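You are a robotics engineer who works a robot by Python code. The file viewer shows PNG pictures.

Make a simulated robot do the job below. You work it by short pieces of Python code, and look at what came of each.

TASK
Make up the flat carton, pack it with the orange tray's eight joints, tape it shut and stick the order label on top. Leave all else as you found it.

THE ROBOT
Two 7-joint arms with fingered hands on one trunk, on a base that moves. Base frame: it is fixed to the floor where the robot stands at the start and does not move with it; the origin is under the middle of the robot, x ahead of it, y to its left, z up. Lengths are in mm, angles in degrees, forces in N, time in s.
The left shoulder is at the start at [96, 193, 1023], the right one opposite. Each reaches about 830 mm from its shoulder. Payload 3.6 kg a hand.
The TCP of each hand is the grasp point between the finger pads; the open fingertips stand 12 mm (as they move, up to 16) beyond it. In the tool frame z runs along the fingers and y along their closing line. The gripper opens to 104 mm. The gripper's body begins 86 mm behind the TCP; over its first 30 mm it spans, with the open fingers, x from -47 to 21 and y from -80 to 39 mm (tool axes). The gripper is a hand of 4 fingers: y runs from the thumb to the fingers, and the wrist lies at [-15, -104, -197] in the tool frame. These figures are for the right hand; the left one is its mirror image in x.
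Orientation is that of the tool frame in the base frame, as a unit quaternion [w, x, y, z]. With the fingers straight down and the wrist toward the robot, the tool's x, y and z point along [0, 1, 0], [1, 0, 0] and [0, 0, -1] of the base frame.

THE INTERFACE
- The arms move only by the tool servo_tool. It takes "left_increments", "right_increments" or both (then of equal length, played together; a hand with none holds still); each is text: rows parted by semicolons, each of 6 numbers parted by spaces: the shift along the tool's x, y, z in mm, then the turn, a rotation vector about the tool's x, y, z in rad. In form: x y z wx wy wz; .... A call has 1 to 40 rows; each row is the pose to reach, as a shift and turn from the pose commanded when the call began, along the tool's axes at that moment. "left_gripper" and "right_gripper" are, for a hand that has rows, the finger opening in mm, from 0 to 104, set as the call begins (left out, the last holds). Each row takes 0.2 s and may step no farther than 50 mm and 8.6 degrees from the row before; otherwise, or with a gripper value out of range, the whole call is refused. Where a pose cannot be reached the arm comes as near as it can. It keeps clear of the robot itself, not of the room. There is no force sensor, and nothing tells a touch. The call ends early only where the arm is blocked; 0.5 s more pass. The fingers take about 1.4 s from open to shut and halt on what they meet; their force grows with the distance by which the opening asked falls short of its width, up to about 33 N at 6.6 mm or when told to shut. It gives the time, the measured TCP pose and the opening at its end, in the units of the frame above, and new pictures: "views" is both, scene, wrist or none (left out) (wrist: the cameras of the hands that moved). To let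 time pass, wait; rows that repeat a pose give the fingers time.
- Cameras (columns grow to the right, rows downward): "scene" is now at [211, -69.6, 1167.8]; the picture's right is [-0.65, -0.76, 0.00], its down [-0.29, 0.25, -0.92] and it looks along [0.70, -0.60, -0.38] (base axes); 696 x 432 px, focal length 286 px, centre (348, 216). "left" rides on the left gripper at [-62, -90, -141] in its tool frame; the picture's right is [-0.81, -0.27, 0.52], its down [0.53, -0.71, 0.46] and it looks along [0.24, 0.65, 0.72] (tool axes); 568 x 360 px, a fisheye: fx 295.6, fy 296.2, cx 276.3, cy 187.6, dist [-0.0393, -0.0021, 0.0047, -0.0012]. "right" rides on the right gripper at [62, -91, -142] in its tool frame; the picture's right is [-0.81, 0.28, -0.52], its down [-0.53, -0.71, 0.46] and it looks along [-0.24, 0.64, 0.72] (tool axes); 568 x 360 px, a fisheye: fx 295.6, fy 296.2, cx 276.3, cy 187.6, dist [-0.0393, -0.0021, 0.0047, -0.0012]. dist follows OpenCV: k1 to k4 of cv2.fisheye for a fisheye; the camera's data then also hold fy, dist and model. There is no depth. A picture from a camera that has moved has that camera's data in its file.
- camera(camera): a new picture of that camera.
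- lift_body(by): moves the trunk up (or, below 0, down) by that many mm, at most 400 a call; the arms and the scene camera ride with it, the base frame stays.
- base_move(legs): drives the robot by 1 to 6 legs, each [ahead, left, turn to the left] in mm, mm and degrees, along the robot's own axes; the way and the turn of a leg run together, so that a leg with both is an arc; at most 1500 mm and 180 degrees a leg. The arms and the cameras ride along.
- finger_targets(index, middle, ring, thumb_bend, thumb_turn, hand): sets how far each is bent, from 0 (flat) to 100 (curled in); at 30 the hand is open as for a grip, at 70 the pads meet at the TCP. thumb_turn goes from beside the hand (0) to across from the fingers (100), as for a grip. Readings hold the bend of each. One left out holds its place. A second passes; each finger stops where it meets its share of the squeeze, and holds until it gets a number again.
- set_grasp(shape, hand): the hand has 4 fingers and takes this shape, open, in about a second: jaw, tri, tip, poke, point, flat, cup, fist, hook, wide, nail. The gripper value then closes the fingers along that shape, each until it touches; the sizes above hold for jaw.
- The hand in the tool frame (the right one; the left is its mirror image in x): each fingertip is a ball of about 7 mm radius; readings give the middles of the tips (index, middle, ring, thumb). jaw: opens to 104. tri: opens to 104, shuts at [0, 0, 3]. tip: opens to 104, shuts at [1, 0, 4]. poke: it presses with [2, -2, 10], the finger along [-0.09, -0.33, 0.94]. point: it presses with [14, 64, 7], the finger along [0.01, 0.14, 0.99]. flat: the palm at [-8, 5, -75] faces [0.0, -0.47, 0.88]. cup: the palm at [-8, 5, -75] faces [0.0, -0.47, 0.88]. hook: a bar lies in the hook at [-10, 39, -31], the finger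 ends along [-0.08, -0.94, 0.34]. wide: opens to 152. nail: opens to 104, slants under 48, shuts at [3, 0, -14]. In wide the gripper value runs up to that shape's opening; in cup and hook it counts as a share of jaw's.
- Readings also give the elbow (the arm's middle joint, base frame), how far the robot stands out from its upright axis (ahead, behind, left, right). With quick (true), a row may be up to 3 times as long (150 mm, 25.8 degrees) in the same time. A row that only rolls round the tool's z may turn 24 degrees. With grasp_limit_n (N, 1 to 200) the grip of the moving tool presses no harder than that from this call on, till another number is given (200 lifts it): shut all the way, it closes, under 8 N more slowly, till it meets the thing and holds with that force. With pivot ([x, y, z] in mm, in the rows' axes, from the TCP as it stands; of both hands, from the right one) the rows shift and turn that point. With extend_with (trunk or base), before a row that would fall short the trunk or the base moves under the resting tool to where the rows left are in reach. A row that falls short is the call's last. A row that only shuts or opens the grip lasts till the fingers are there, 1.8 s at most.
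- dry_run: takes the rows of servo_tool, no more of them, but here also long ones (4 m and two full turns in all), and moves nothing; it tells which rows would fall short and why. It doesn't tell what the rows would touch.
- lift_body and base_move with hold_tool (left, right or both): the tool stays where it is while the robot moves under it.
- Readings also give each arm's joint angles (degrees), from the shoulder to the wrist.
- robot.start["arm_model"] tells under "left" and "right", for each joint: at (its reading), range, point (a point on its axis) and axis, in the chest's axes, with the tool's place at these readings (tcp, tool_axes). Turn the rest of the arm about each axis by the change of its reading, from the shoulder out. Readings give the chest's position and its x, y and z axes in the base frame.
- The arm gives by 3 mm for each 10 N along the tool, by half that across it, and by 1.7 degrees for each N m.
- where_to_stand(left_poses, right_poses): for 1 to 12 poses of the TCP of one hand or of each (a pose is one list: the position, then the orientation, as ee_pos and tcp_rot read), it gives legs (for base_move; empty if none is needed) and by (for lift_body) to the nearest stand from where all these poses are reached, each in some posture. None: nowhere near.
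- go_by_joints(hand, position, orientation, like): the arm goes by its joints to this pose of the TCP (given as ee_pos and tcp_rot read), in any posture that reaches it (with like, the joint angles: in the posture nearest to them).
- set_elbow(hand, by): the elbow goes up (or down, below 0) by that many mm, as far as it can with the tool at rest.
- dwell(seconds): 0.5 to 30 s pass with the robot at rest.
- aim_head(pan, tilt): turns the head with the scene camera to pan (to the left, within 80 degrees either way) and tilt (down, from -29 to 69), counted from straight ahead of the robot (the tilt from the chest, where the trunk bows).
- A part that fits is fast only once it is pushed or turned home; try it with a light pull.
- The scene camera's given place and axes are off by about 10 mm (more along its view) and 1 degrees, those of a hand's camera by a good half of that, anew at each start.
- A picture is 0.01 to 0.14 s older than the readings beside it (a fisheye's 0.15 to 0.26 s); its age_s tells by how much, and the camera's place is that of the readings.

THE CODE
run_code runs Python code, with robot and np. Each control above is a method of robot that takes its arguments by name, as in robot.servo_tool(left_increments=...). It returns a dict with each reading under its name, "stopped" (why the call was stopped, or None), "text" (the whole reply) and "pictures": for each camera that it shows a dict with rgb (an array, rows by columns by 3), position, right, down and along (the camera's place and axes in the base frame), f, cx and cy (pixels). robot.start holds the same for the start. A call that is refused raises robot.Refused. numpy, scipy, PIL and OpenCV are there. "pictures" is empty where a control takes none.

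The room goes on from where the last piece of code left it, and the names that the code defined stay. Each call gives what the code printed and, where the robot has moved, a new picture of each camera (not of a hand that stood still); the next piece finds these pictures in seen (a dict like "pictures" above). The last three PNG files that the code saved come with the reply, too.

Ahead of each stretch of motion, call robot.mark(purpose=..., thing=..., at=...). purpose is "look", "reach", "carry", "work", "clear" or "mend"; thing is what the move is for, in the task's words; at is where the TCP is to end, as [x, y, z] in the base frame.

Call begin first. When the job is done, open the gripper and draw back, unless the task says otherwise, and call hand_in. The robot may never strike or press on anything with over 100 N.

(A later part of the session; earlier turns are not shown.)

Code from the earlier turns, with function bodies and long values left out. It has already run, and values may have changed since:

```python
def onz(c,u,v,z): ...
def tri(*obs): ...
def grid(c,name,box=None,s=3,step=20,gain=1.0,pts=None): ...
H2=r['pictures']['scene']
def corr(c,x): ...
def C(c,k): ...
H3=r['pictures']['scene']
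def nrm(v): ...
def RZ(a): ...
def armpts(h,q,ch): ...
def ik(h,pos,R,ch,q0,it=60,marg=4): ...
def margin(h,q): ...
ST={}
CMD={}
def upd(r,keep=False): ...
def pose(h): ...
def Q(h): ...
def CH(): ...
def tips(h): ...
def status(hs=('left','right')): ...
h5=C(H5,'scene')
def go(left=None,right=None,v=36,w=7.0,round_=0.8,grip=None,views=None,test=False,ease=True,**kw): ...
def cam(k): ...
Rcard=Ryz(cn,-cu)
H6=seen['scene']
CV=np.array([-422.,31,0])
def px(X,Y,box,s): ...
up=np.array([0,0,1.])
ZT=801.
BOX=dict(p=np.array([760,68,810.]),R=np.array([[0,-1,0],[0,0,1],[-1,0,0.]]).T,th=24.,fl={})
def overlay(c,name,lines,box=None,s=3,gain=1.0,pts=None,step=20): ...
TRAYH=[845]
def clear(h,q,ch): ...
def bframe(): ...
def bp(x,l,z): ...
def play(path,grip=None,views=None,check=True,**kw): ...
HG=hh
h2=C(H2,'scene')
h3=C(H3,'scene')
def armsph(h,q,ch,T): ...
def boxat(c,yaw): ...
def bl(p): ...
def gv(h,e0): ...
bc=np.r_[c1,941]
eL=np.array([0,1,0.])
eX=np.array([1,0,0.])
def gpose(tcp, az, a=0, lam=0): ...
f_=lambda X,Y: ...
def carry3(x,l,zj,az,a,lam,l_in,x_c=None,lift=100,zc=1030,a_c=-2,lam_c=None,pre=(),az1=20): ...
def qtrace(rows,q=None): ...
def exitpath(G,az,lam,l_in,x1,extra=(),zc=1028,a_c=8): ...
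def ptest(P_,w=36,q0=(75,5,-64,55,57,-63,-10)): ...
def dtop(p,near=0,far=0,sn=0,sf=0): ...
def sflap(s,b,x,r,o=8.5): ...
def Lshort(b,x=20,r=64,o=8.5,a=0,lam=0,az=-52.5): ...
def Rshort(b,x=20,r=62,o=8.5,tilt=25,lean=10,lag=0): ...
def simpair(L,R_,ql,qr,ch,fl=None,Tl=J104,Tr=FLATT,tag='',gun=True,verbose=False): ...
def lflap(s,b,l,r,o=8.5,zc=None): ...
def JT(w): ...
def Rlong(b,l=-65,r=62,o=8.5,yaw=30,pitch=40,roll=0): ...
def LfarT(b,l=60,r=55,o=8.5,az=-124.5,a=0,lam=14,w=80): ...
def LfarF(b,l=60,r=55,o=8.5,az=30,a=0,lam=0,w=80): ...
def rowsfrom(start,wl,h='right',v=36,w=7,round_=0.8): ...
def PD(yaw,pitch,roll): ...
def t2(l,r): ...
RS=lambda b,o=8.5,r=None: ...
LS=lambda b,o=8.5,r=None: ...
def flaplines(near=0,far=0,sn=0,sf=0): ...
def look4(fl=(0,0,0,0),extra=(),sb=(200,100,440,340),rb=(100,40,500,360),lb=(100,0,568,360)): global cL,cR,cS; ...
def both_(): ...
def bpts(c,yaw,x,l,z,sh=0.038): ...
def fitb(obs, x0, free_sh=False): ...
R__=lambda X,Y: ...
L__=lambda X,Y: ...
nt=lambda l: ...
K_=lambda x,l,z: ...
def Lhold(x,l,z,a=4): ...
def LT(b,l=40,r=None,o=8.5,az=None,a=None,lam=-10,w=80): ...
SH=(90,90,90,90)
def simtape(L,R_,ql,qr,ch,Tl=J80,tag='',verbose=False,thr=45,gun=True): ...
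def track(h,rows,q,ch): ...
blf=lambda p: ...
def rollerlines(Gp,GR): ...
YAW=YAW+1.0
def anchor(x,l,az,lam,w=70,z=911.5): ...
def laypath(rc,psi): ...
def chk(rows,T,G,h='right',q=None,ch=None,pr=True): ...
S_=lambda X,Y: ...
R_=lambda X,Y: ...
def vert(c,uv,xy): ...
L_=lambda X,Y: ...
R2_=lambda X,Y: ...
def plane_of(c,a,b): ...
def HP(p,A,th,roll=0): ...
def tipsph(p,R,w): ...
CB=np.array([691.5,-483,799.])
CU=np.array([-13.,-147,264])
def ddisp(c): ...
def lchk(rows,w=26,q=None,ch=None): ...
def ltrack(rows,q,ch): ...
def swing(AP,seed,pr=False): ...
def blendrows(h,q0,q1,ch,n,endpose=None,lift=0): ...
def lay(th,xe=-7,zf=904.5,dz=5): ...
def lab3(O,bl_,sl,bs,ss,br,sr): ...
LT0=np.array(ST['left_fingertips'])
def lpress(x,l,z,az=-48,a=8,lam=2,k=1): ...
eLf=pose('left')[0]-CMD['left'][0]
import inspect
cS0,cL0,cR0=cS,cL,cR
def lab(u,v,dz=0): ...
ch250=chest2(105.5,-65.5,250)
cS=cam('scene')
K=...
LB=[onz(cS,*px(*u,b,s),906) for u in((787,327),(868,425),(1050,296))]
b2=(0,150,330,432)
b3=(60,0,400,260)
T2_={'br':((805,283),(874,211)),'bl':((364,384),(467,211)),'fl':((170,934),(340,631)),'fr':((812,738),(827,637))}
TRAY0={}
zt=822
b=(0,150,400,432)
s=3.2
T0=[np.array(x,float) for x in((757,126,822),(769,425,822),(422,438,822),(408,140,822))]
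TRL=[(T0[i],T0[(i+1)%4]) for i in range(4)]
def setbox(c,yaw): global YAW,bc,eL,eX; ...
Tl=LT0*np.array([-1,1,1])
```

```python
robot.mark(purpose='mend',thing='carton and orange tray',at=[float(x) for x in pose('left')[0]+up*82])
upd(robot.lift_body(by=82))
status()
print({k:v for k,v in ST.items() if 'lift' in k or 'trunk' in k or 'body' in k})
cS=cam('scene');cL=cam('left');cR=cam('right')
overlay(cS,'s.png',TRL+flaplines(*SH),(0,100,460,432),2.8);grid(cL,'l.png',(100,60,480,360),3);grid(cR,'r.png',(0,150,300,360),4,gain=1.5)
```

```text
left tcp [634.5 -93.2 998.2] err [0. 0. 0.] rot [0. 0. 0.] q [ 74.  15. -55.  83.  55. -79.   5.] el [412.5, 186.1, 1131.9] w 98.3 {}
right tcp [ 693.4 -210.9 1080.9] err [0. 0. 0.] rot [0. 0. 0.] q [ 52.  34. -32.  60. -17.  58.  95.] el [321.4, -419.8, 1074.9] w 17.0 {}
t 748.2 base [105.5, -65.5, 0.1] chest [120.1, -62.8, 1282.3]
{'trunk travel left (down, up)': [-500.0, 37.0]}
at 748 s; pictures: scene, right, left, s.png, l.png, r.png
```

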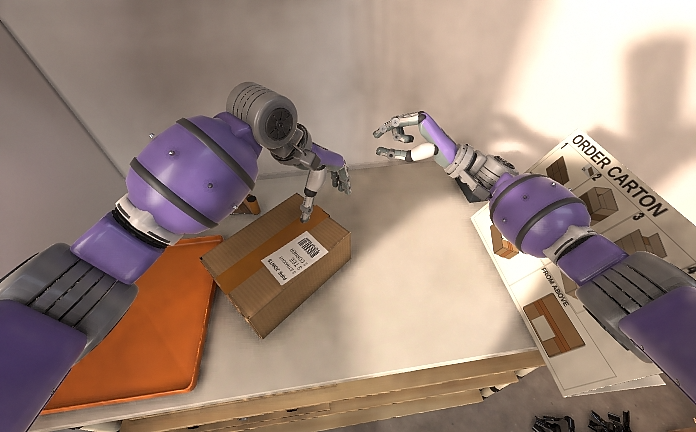

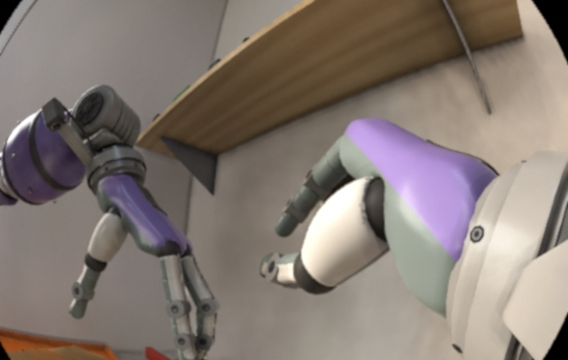

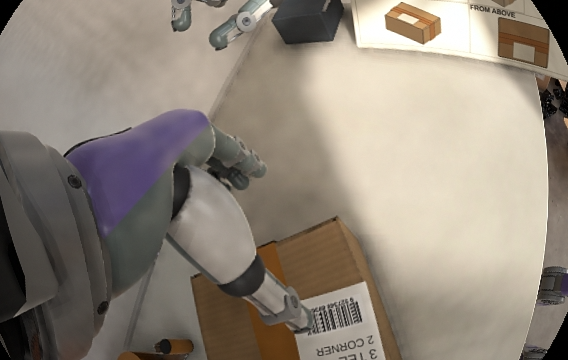

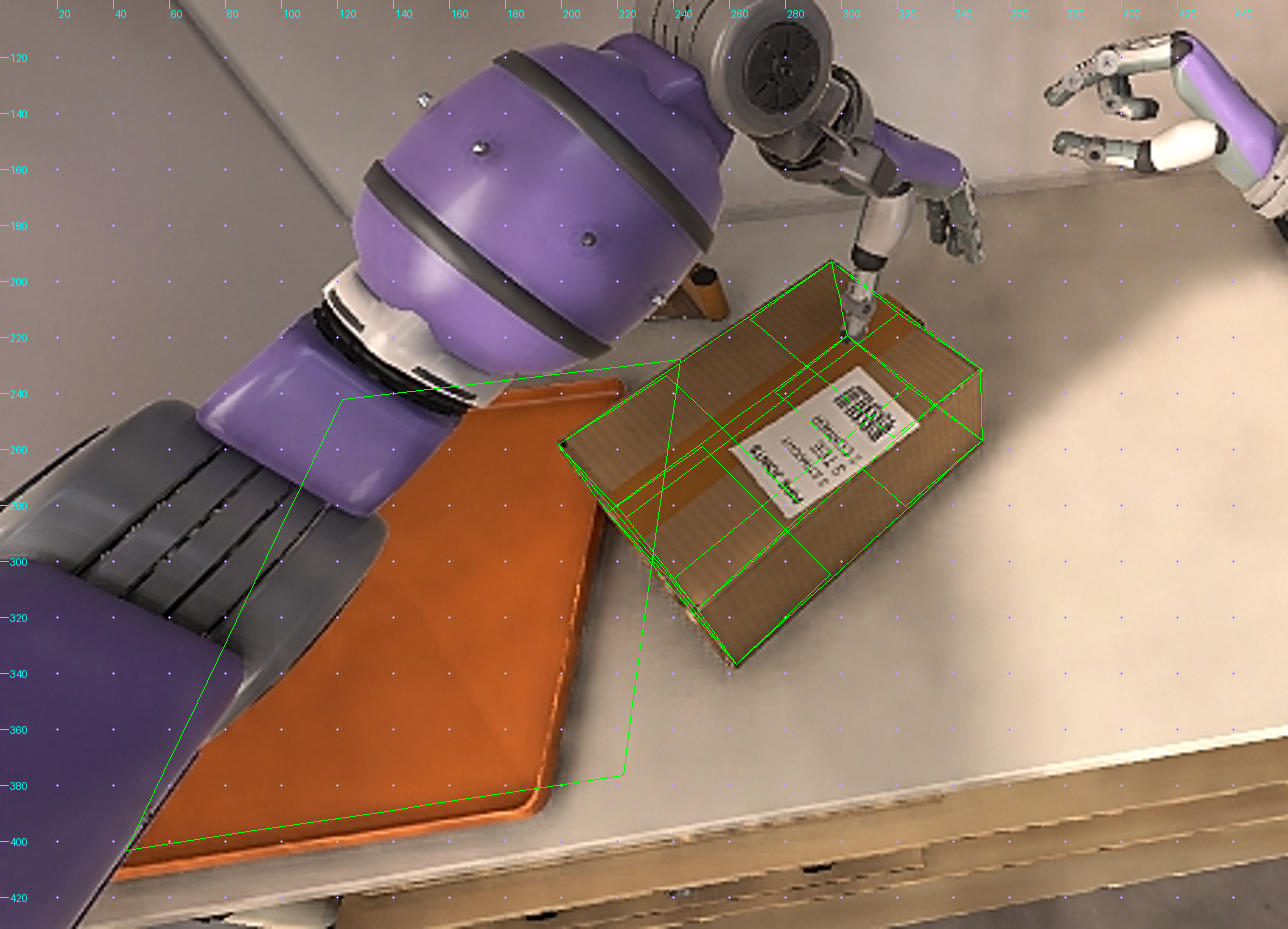

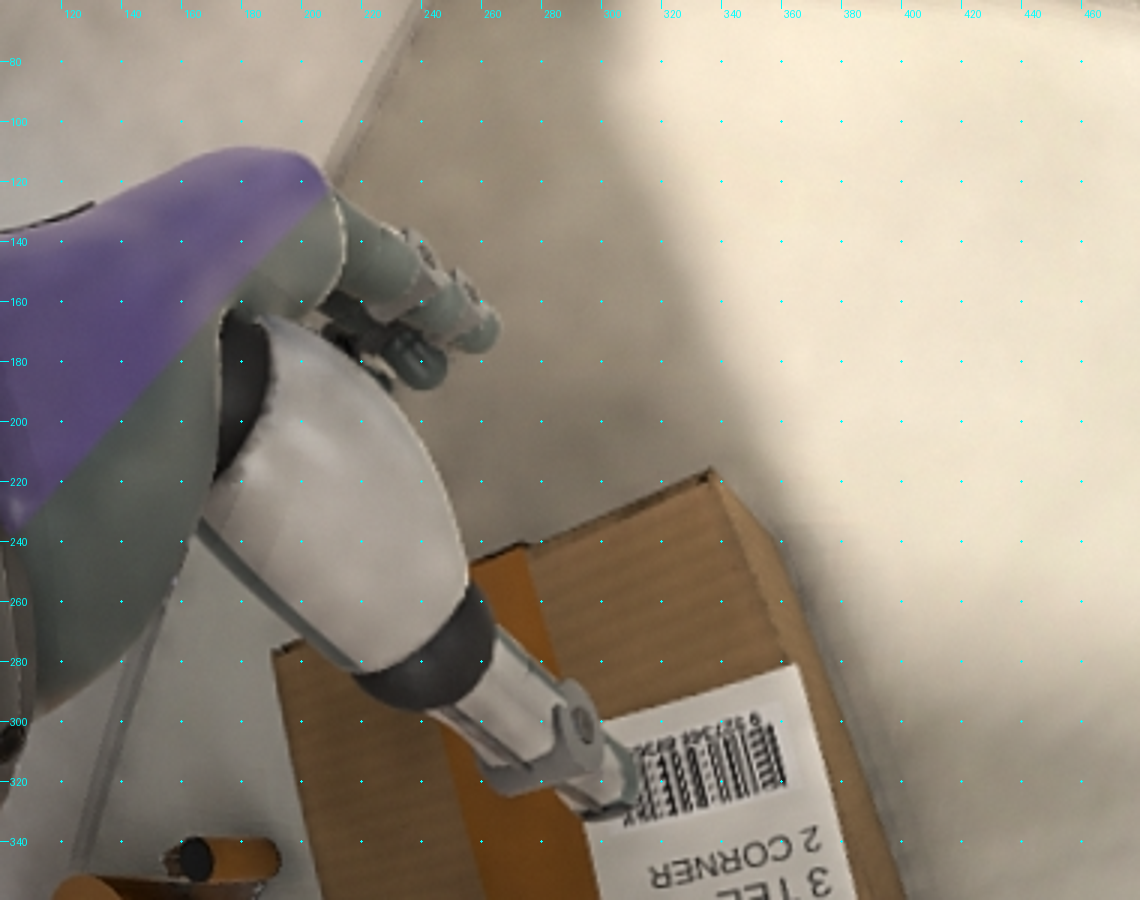

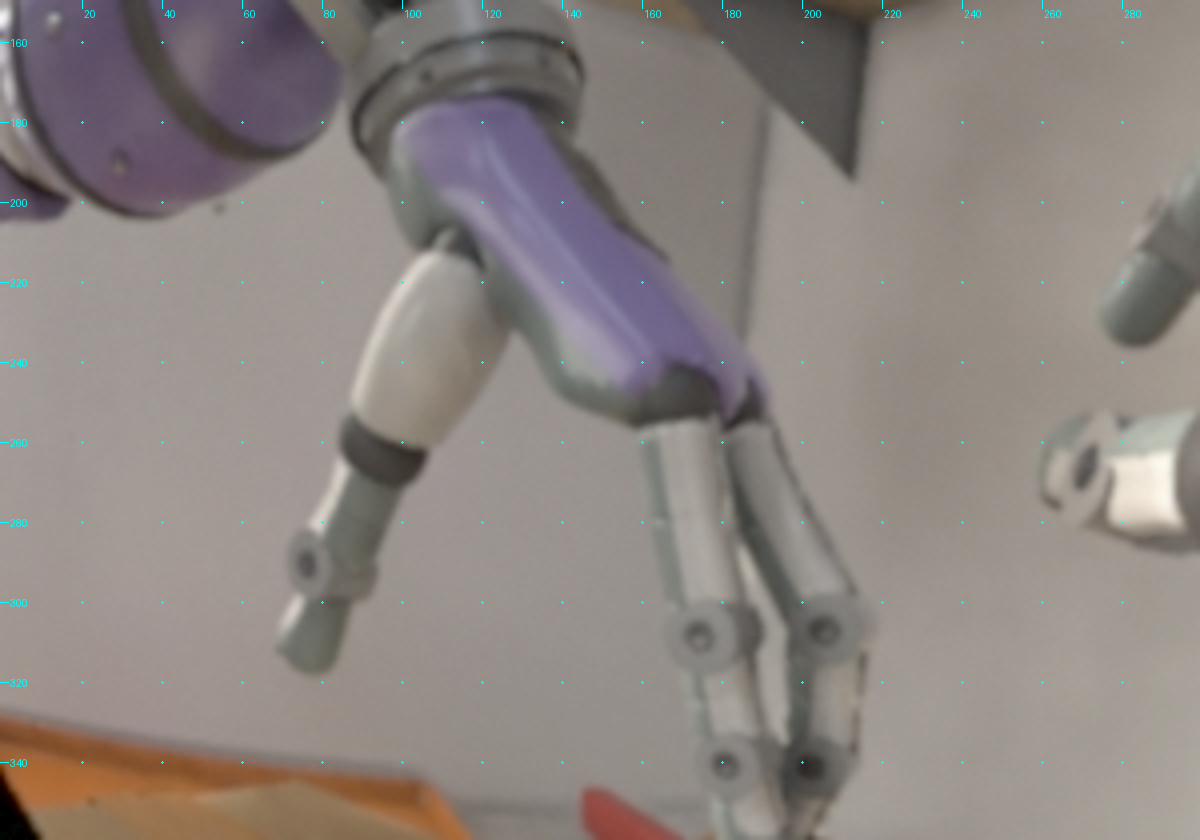

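```python
P1=lpress(-42,39,912,az=-81,a=-11)
R3=gpose((0,0,0),-81,6,2)[1];P3=(np.array([590,202,815])-R3@LT0[1]-eLf,R3);P4=(P3[0]+[9,-60,0],R3);P2=(P1[0]-eL*85,P1[1])
rows=rowsfrom(CMD['left'],[(P1[0]+up*45,P1[1]),P1,P2,(P2[0]+up*40+eL*5,P2[1]),(P3[0]+up*110,R3),P3,P4],'left',v=25)
print(track('left',rows,Q('left'),CH()))
rows=rowsfrom(CMD['left'],[(P1[0]+up*50-eL*10,P1[1]),(P1[0]+up*26,P1[1])],'left',v=[30,14])
_=simtape(rows,[],Q('left'),Q('right'),CH(),Tl=Tl,gun=False,thr=60)
robot.mark(purpose='reach',thing='order label on the carton',at=[float(x) for x in P1[0]])
play({'left':rows},grip={'left':96})
status(('left',))
print([blf(t) for t in tips('left')]);e1=pose('left')[0]-CMD['left'][0]
cS=cam('scene');cL=cam('left')
overlay(cS,'s.png',TRL,(150,150,400,380),5,pts=[t-up*26 for t in tips('left')]);overlay(cL,'l.png',flaplines(*SH),(100,60,480,360),3)
```

```text
(array([ 54.4,  41.8, -46.3,  65.5,  86.9, -71.7, -75.9]), 33, {'lwall': 59, 'tray': 54})
 {'mL': (37, 0, ''), 'mR': (57, 10, ''), 'lfing': (12, 10, 'fing')} 
    L [ 48.  47. -39.  94.  96. -67. -59.] [ 280.  346. 1099.] R [ 52.  34. -32.  60. -17.  58.  95.] [ 320. -418. 1079.]
left tcp [546.2  85.7 930.3] err [ 0.5 -0.9  1.1] rot [ 0.  -0.2  0.3] q [ 47.  47. -38.  94.  95. -68. -58.] el [275.5, 345.0, 1096.6] w 94.5 {'sill': (67, 'fore')}
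t 750.7 base [105.5, -65.5, 0.1] chest [119.8, -62.8, 1282.4]
[array([-54.1,  49.5, 936.7]), array([-37.7,  41.5, 936.3]), array([-24. ,  34.1, 940.3]), array([  0.9, 143.4, 916.5])]
at 751 s; pictures: scene, left, s.png, l.png
```

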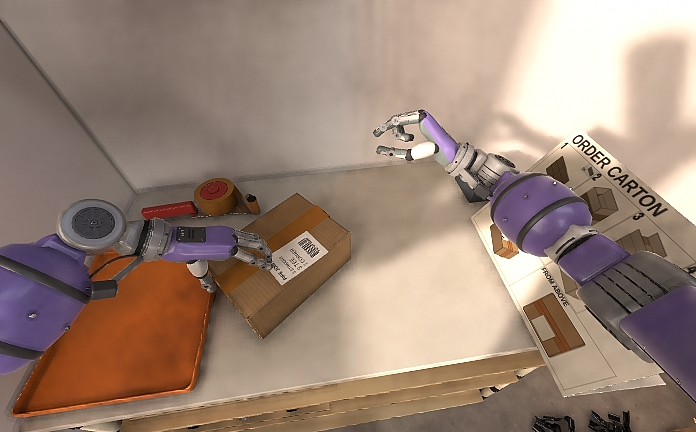

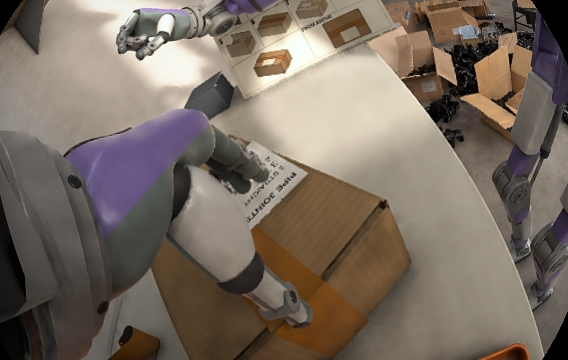

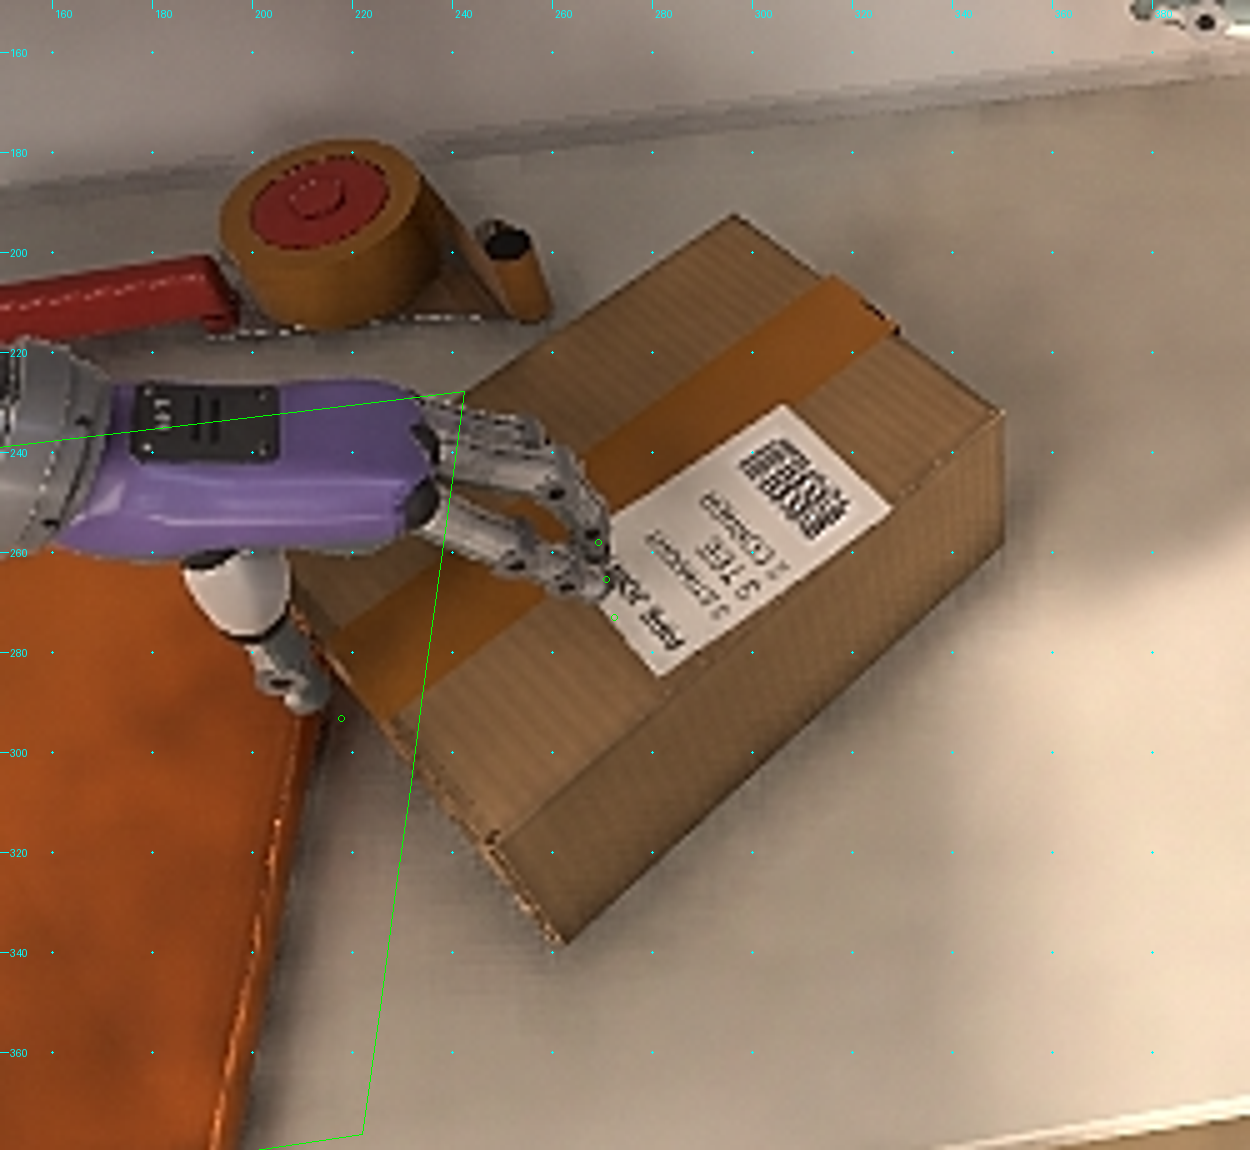

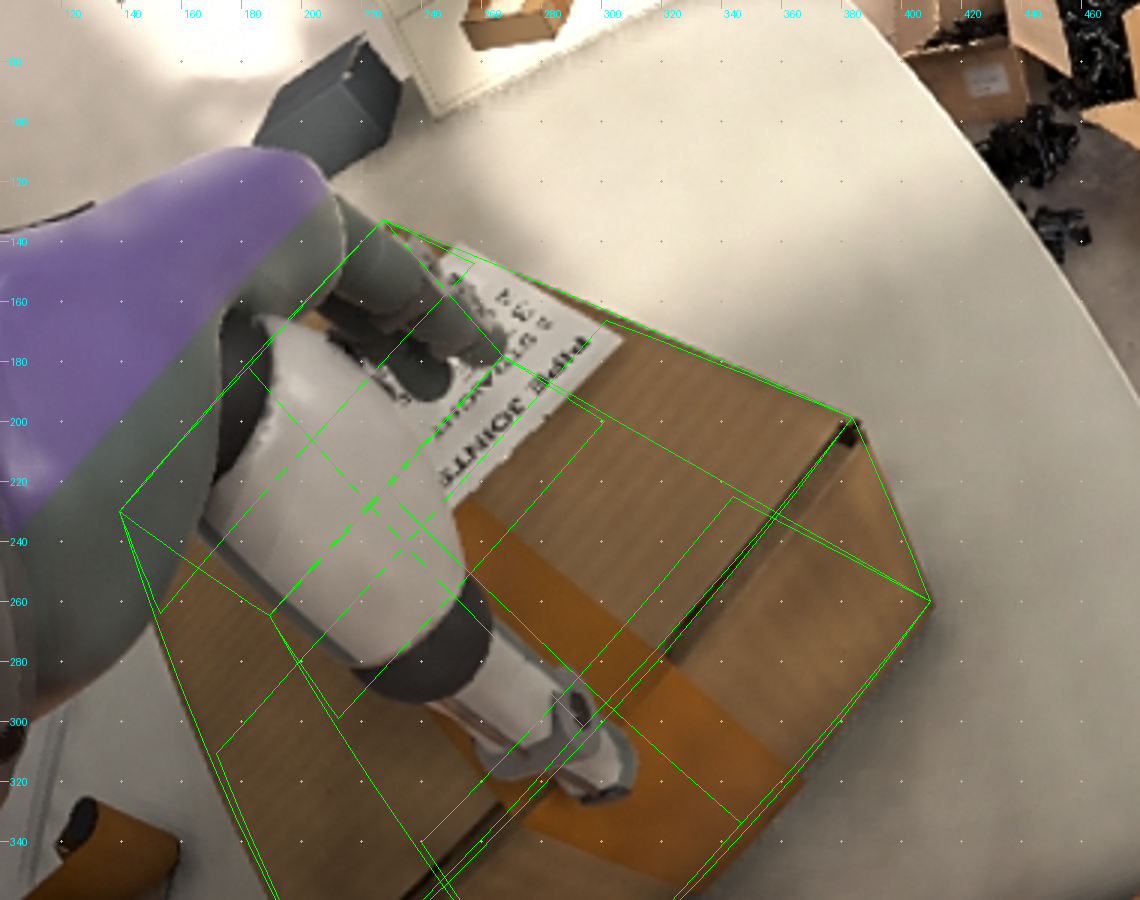

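```python
p,R=CMD['left']
A1=(p-up*29-eX*4+eL*1,R)
robot.mark(purpose='work',thing='order label',at=[float(x) for x in A1[0]])
rows=rowsfrom(CMD['left'],[(p-up*20-eX*4+eL*1,R),A1],'left',v=[10,4])
play({'left':rows})
print([blf(t) for t in tips('left')],gv('left',e1))
gz=(pose('left')[0]-CMD['left'][0]-e1)[2]
if 1<gz<8:
    A2=(A1[0]-eL*84+up*1.5,R)
    robot.mark(purpose='mend',thing='carton',at=[float(x) for x in A2[0]])
    go(left=[(A1[0]-eL*8+up*1.5,R),A2],v=[4,12])
    print([blf(t) for t in tips('left')],gv('left',e1))
status(('left',))
cS=cam('scene');cL=cam('left')
overlay(cS,'s.png',TRL,(0,130,420,432),3)
```

```text
[array([-57.4,  51.8, 911.8]), array([-41.3,  43.4, 911.4]), array([-27.3,  36.4, 915.4]), array([ -2.5, 145.5, 890.4])] ('give x,l,z', array([0.7, 1.2, 3.5]), 'rot', array([-0.7,  0.1,  0.3]))
[array([-57.6, -30.3, 911.7]), array([-44.1, -39.2, 911.9]), array([-27.5, -45.7, 915.4]), array([ -2.5,  63.6, 892.1])] ('give x,l,z', array([0.6, 3.2, 2.8]), 'rot', array([ 0.1, -0.5,  0.3]))
left tcp [590.9  19.5 905.6] err [-0.9  2.   3.9] rot [ 0.4 -0.4  0.3] q [ 54.  33. -43.  82.  88. -67. -58.] el [325.1, 283.9, 1078.3] w 97.1 {}
t 755.2 base [105.5, -65.5, 0.1] chest [120.6, -62.7, 1282.4]
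at 755 s; pictures: scene, left, s.png
```

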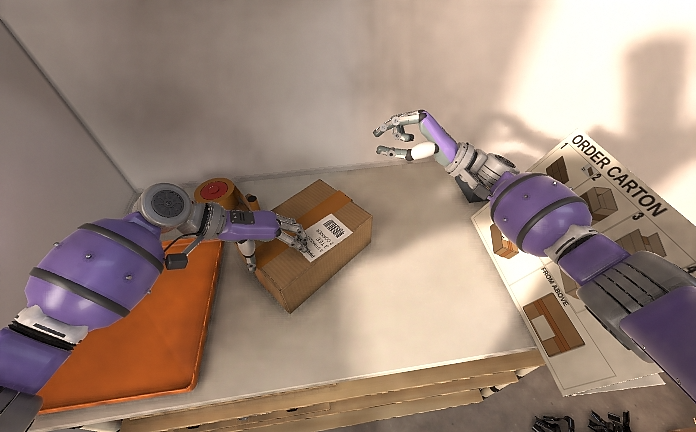

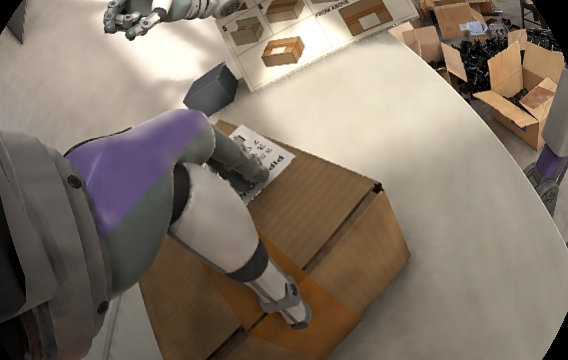

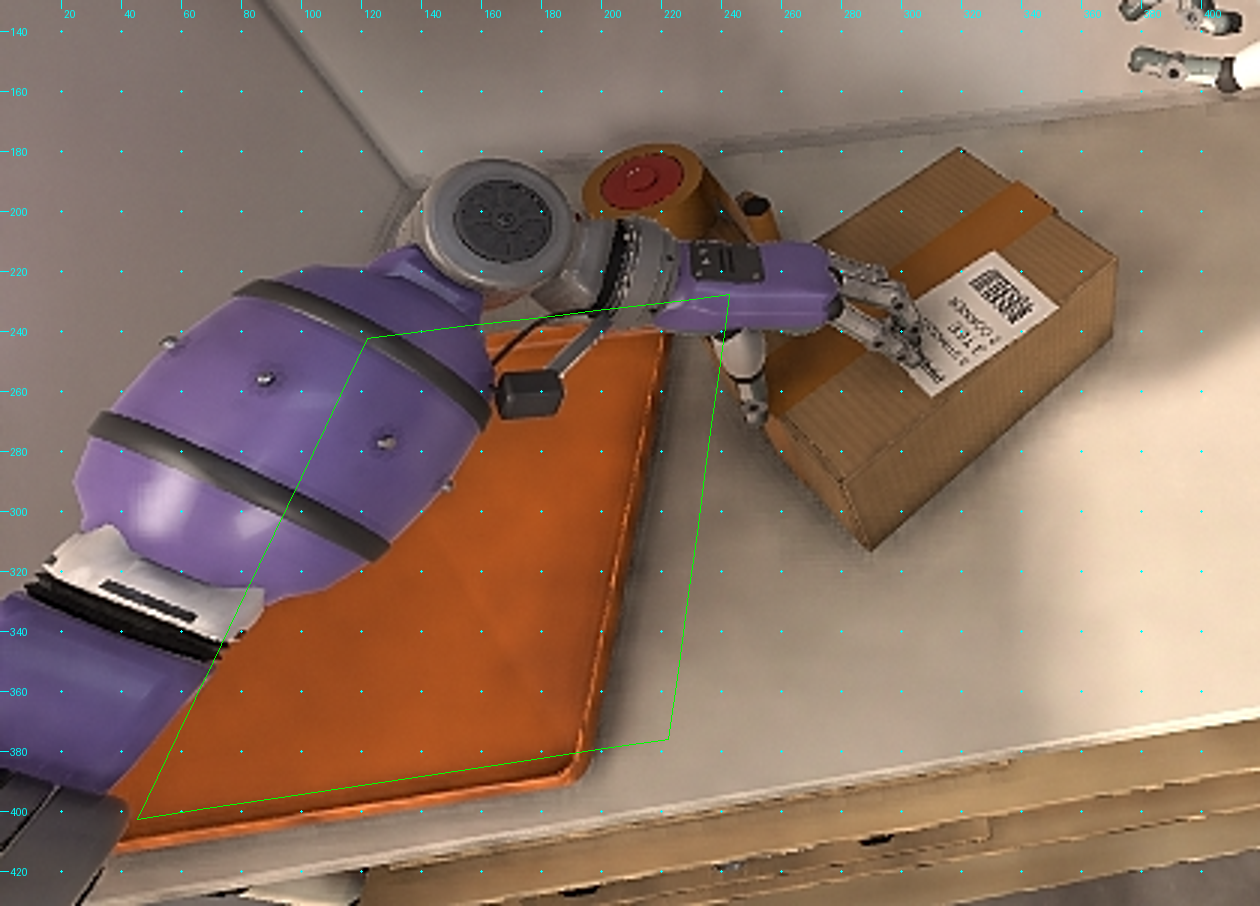

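```python
b=(0,130,420,432);s=3
K=[onz(cS,*px(*u,b,s),z) for u,z in(((960,147),903),((1118,258),903),((843,484),903),((872,551),ZT),((1114,335),ZT))]
print([np.round(k,1) for k in K])
e_=nrm((K[2]-K[1])*[1,1,0]);yaw=np.degrees(np.arctan2(e_[1],e_[0]))-90;print(yaw)
setbox(((K[0]+K[2])/2)[:2],yaw);print(bc,[np.round(bp(x,l,903)) for x,l in((91.5,129),(-91.5,133),(-91.5,-129),(91.5,-129))])
RIM=[onz(cS,*px(*u,b,s),822) for u in((664,345),(630,530),(587,745))];print([np.round(k,1) for k in RIM])
TLw=np.array([CMD['left'][1].T@(t-pose('left')[0]) for t in tips('left')]);print(TLw)
R3=gpose((0,0,0),-86,6,1)[1]
def ltip(p,R=R3,k=1): return (np.array(p,float)-R@TLw[k]-e1,R)
P3=ltip((590,204,816));print([np.round(P3[0]+e1+R3@t,1) for t in TLw])
p,R=CMD['left']
wl=[(p+up*26+eL*3,R),ltip((590,150,935)),ltip((590,204,890)),ltip((590,204,836))]
rows=rowsfrom(CMD['left'],wl,'left',v=[14,30,30,20])
_=simtape(rows,[],Q('left'),Q('right'),CH(),Tl=TLw*[-1,1,1],gun=False,thr=70)
q=Q('left')
for P_ in rows:
    q,e=ik('left',*P_,CH(),q,it=25,marg=1);S=armsph('left',q,CH(),TLw*[-1,1,1]);print(np.round(P_[0]),min((round(dtop(c,*SH)-r),n) for c,r,n in S),{k:v for k,v in clear('left',q,CH()).items() if v[0]<60})
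```

```text
[array([815.5, -89.9, 903. ]), array([ 662. , -193.9,  903. ]), array([511.6,  18.1, 903. ]), array([512. ,  17.6, 801. ]), array([ 664.9, -195.4,  801. ])]
35.35232594209383
[663.5 -35.9 854. ] [array([664., 122., 903.]), array([512.,  20., 903.]), array([ 664., -194.,  903.]), array([813., -88., 903.])]
[array([712.3, 176.5, 822. ]), array([549.8, 181.7, 822. ]), array([413.9, 188.1, 822. ])]
[[ -6.3  55.2   4.7]
 [  9.9  56.9   4.3]
 [ 27.4  55.9  -0.1]
 [ -0.1 -55.3   3. ]]
[array([573.8, 204.6, 816. ]), array([590., 204., 816.]), array([607.6, 205.8, 820.2]), array([572.5, 314.6, 829.2])]
 {'mL': (31, 9, ''), 'mR': (57, 0, ''), 'llwall': (68, 12, 'fore'), 'lbox': (55, 0, 'palm'), 'lfing': (-6, 0, 'fing')} 
    L [ 56.  46. -43.  61.  90. -79. -87.] [ 306.  340. 1114.] R [ 52.  34. -32.  60. -17.  58.  96.] [ 320. -419. 1080.]
[592.  18. 905.] (-6, 'fing') {}
[591.  19. 914.] (-5, 'fing') {}
[590.  26. 925.] (3, 'fing') {}
[588.  47. 930.] (19, 'fing') {}
[586.  76. 933.] (19, 'fing') {}
[584. 104. 935.] (19, 'fing') {}
[582. 132. 938.] (19, 'fing') {}
[579. 160. 940.] (27, 'fing') {}
[577. 188. 942.] (44, 'fing') {}
[576. 214. 935.] (60, 'fing') {}
[576. 236. 919.] (75, 'fing') {}
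[576. 254. 901.] (89, 'fing') {}
[576. 260. 882.] (95, 'fing') {}
[576. 260. 863.] (95, 'fing') {}
[576. 260. 850.] (95, 'fing') {}
[576. 260. 845.] (95, 'fing') {}
at 755 s; pictures: none, as the robot has not moved
```

```python
wl=[(p+up*26+eL*3,R),ltip((590,150,935)),ltip((589,204,890)),ltip((588,204,835)),ltip((588,203,816))]
robot.mark(purpose='mend',thing='orange tray',at=[float(x) for x in wl[-1][0]])
go(left=wl,v=[14,30,30,24,10])
print(np.round(tips('left'),1),pose('left')[0]-CMD['left'][0]-e1)
if abs((pose('left')[0]-CMD['left'][0]-e1)[2])<2.5:
    E=ltip((596,144,816))
    robot.mark(purpose='mend',thing='orange tray',at=[float(x) for x in E[0]])
    go(left=[ltip((588,191,816)),E],v=[8,9])
    print(np.round(tips('left'),1),pose('left')[0]-CMD['left'][0]-e1)
status(('left',))
cS=cam('scene');cL=cam('left')
overlay(cS,'s.png',TRL,(0,130,420,432),3);overlay(cL,'l.png',TRL,(0,0,568,360),2)
```

```text
[[570.7 204.4 817.6]
 [588.7 205.8 818.4]
 [604.5 205.3 821.6]
 [570.3 314.3 830.4]] [-0.6  0.7  1.4]
[[578.9 146.8 818.9]
 [596.4 147.5 818.3]
 [612.7 147.7 822.9]
 [578.3 256.7 831.7]] [-0.5  2.1  2.7]
left tcp [581.9 201.5 829.1] err [0.  1.2 3.8] rot [ 0.1 -0.2 -0.2] q [ 55.  42. -45.  65.  87. -75. -81.] el [316.1, 319.8, 1098.3] w 94.8 {'tray': (58, 'palm')}
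t 761.1 base [105.5, -65.5, 0.1] chest [121.8, -63.3, 1280.9]
at 761 s; pictures: scene, left, s.png, l.png
```

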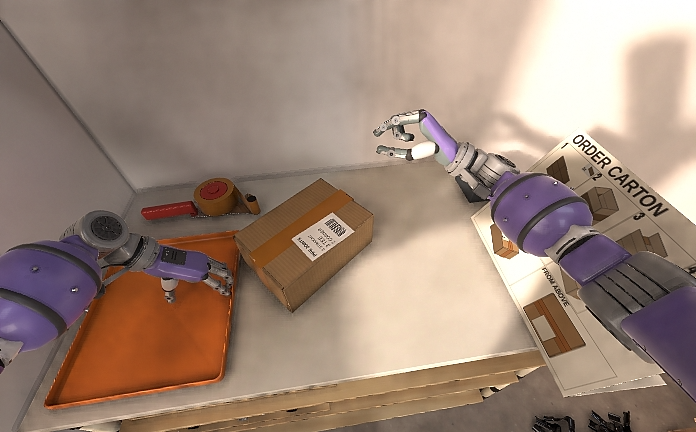

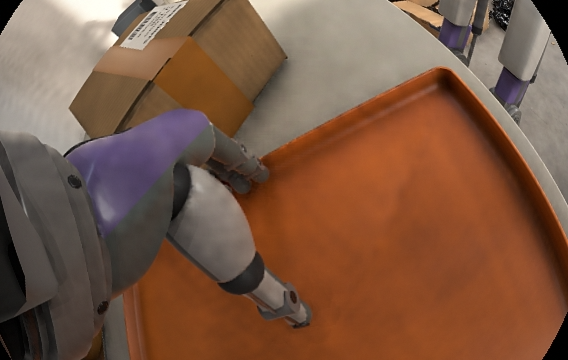

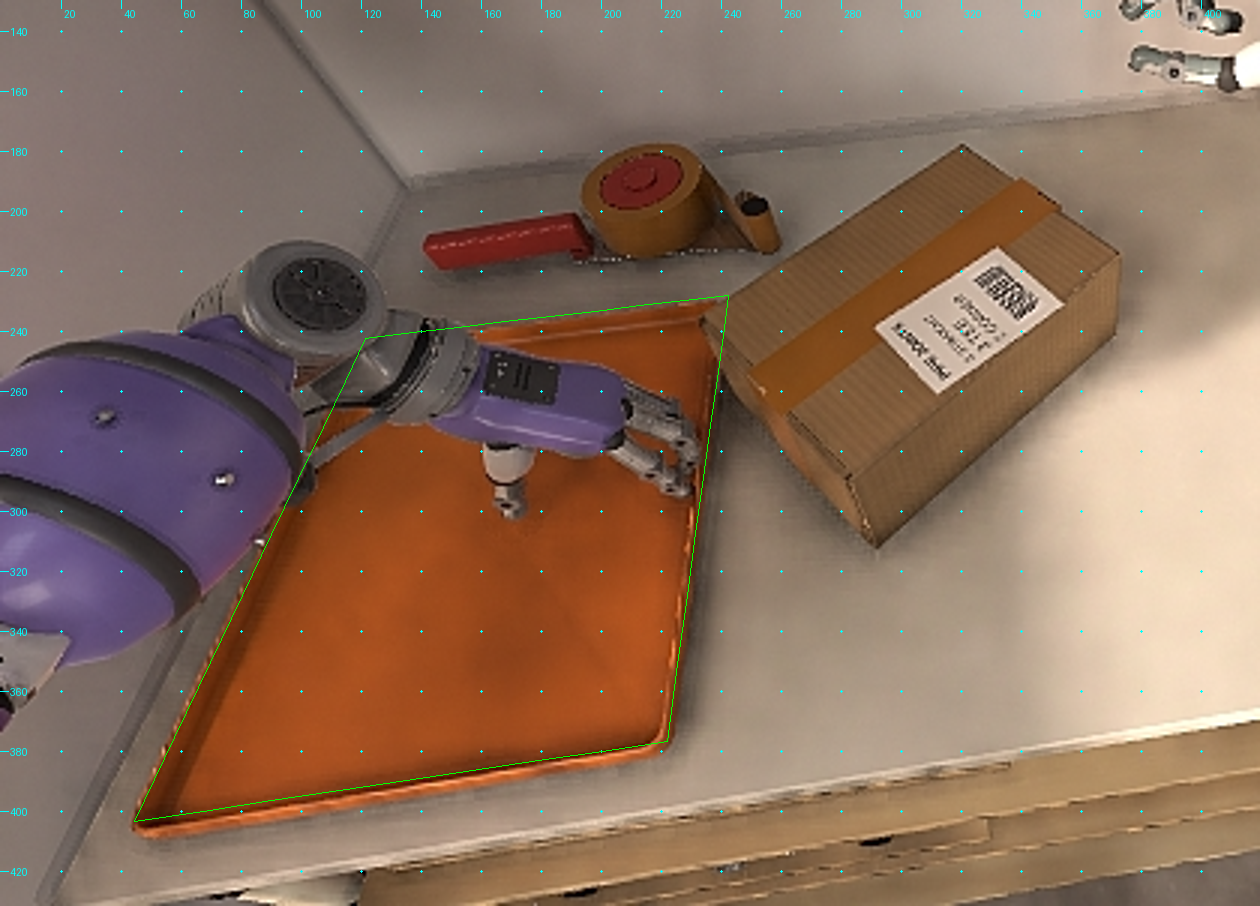

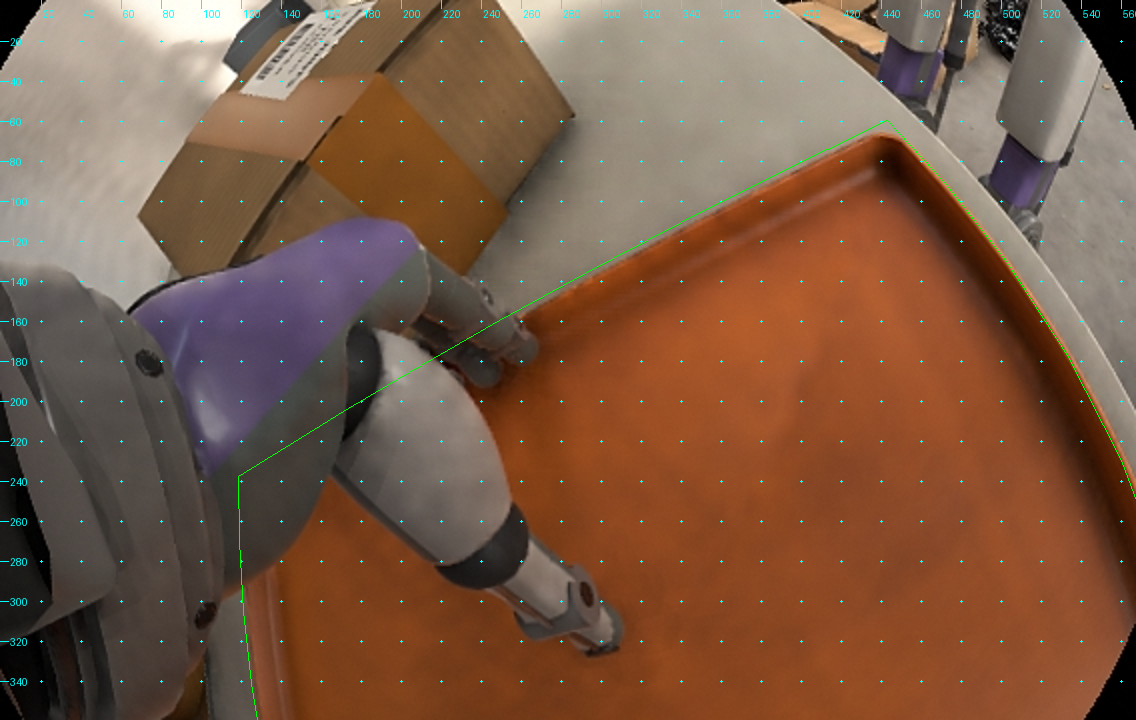

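```python
np.set_printoptions(precision=3);print(Rcard,CB,CU,CV);np.set_printoptions(precision=1)
b=(440,100,696,432)
CL=lambda B,U,V:[(B,B+U),(B+U,B+U+V),(B+U+V,B+V),(B+V,B)]
overlay(cS,'s.png',CL(CB,CU,CV),b,3.4)
grid(h5,'a.png',(280,150,696,432),3);
B0=np.array([403,-102,799.]);U0=np.array([152,-4,264.]);V0=np.array([-10,-419,0.])
overlay(h5,'a.png',CL(B0,U0,V0),(280,150,696,432),3)
overlay(h3,'b.png',CL(B0,U0,V0),(340,0,696,260),3.4)
```

```text
[[ 0.03   0.864 -0.502]
 [ 1.    -0.027  0.015]
 [-0.    -0.502 -0.865]] [ 691.5 -483.   799. ] [ -13. -147.  264.] [-422.   31.    0.]
at 761 s; pictures: s.png, a.png, b.png
```

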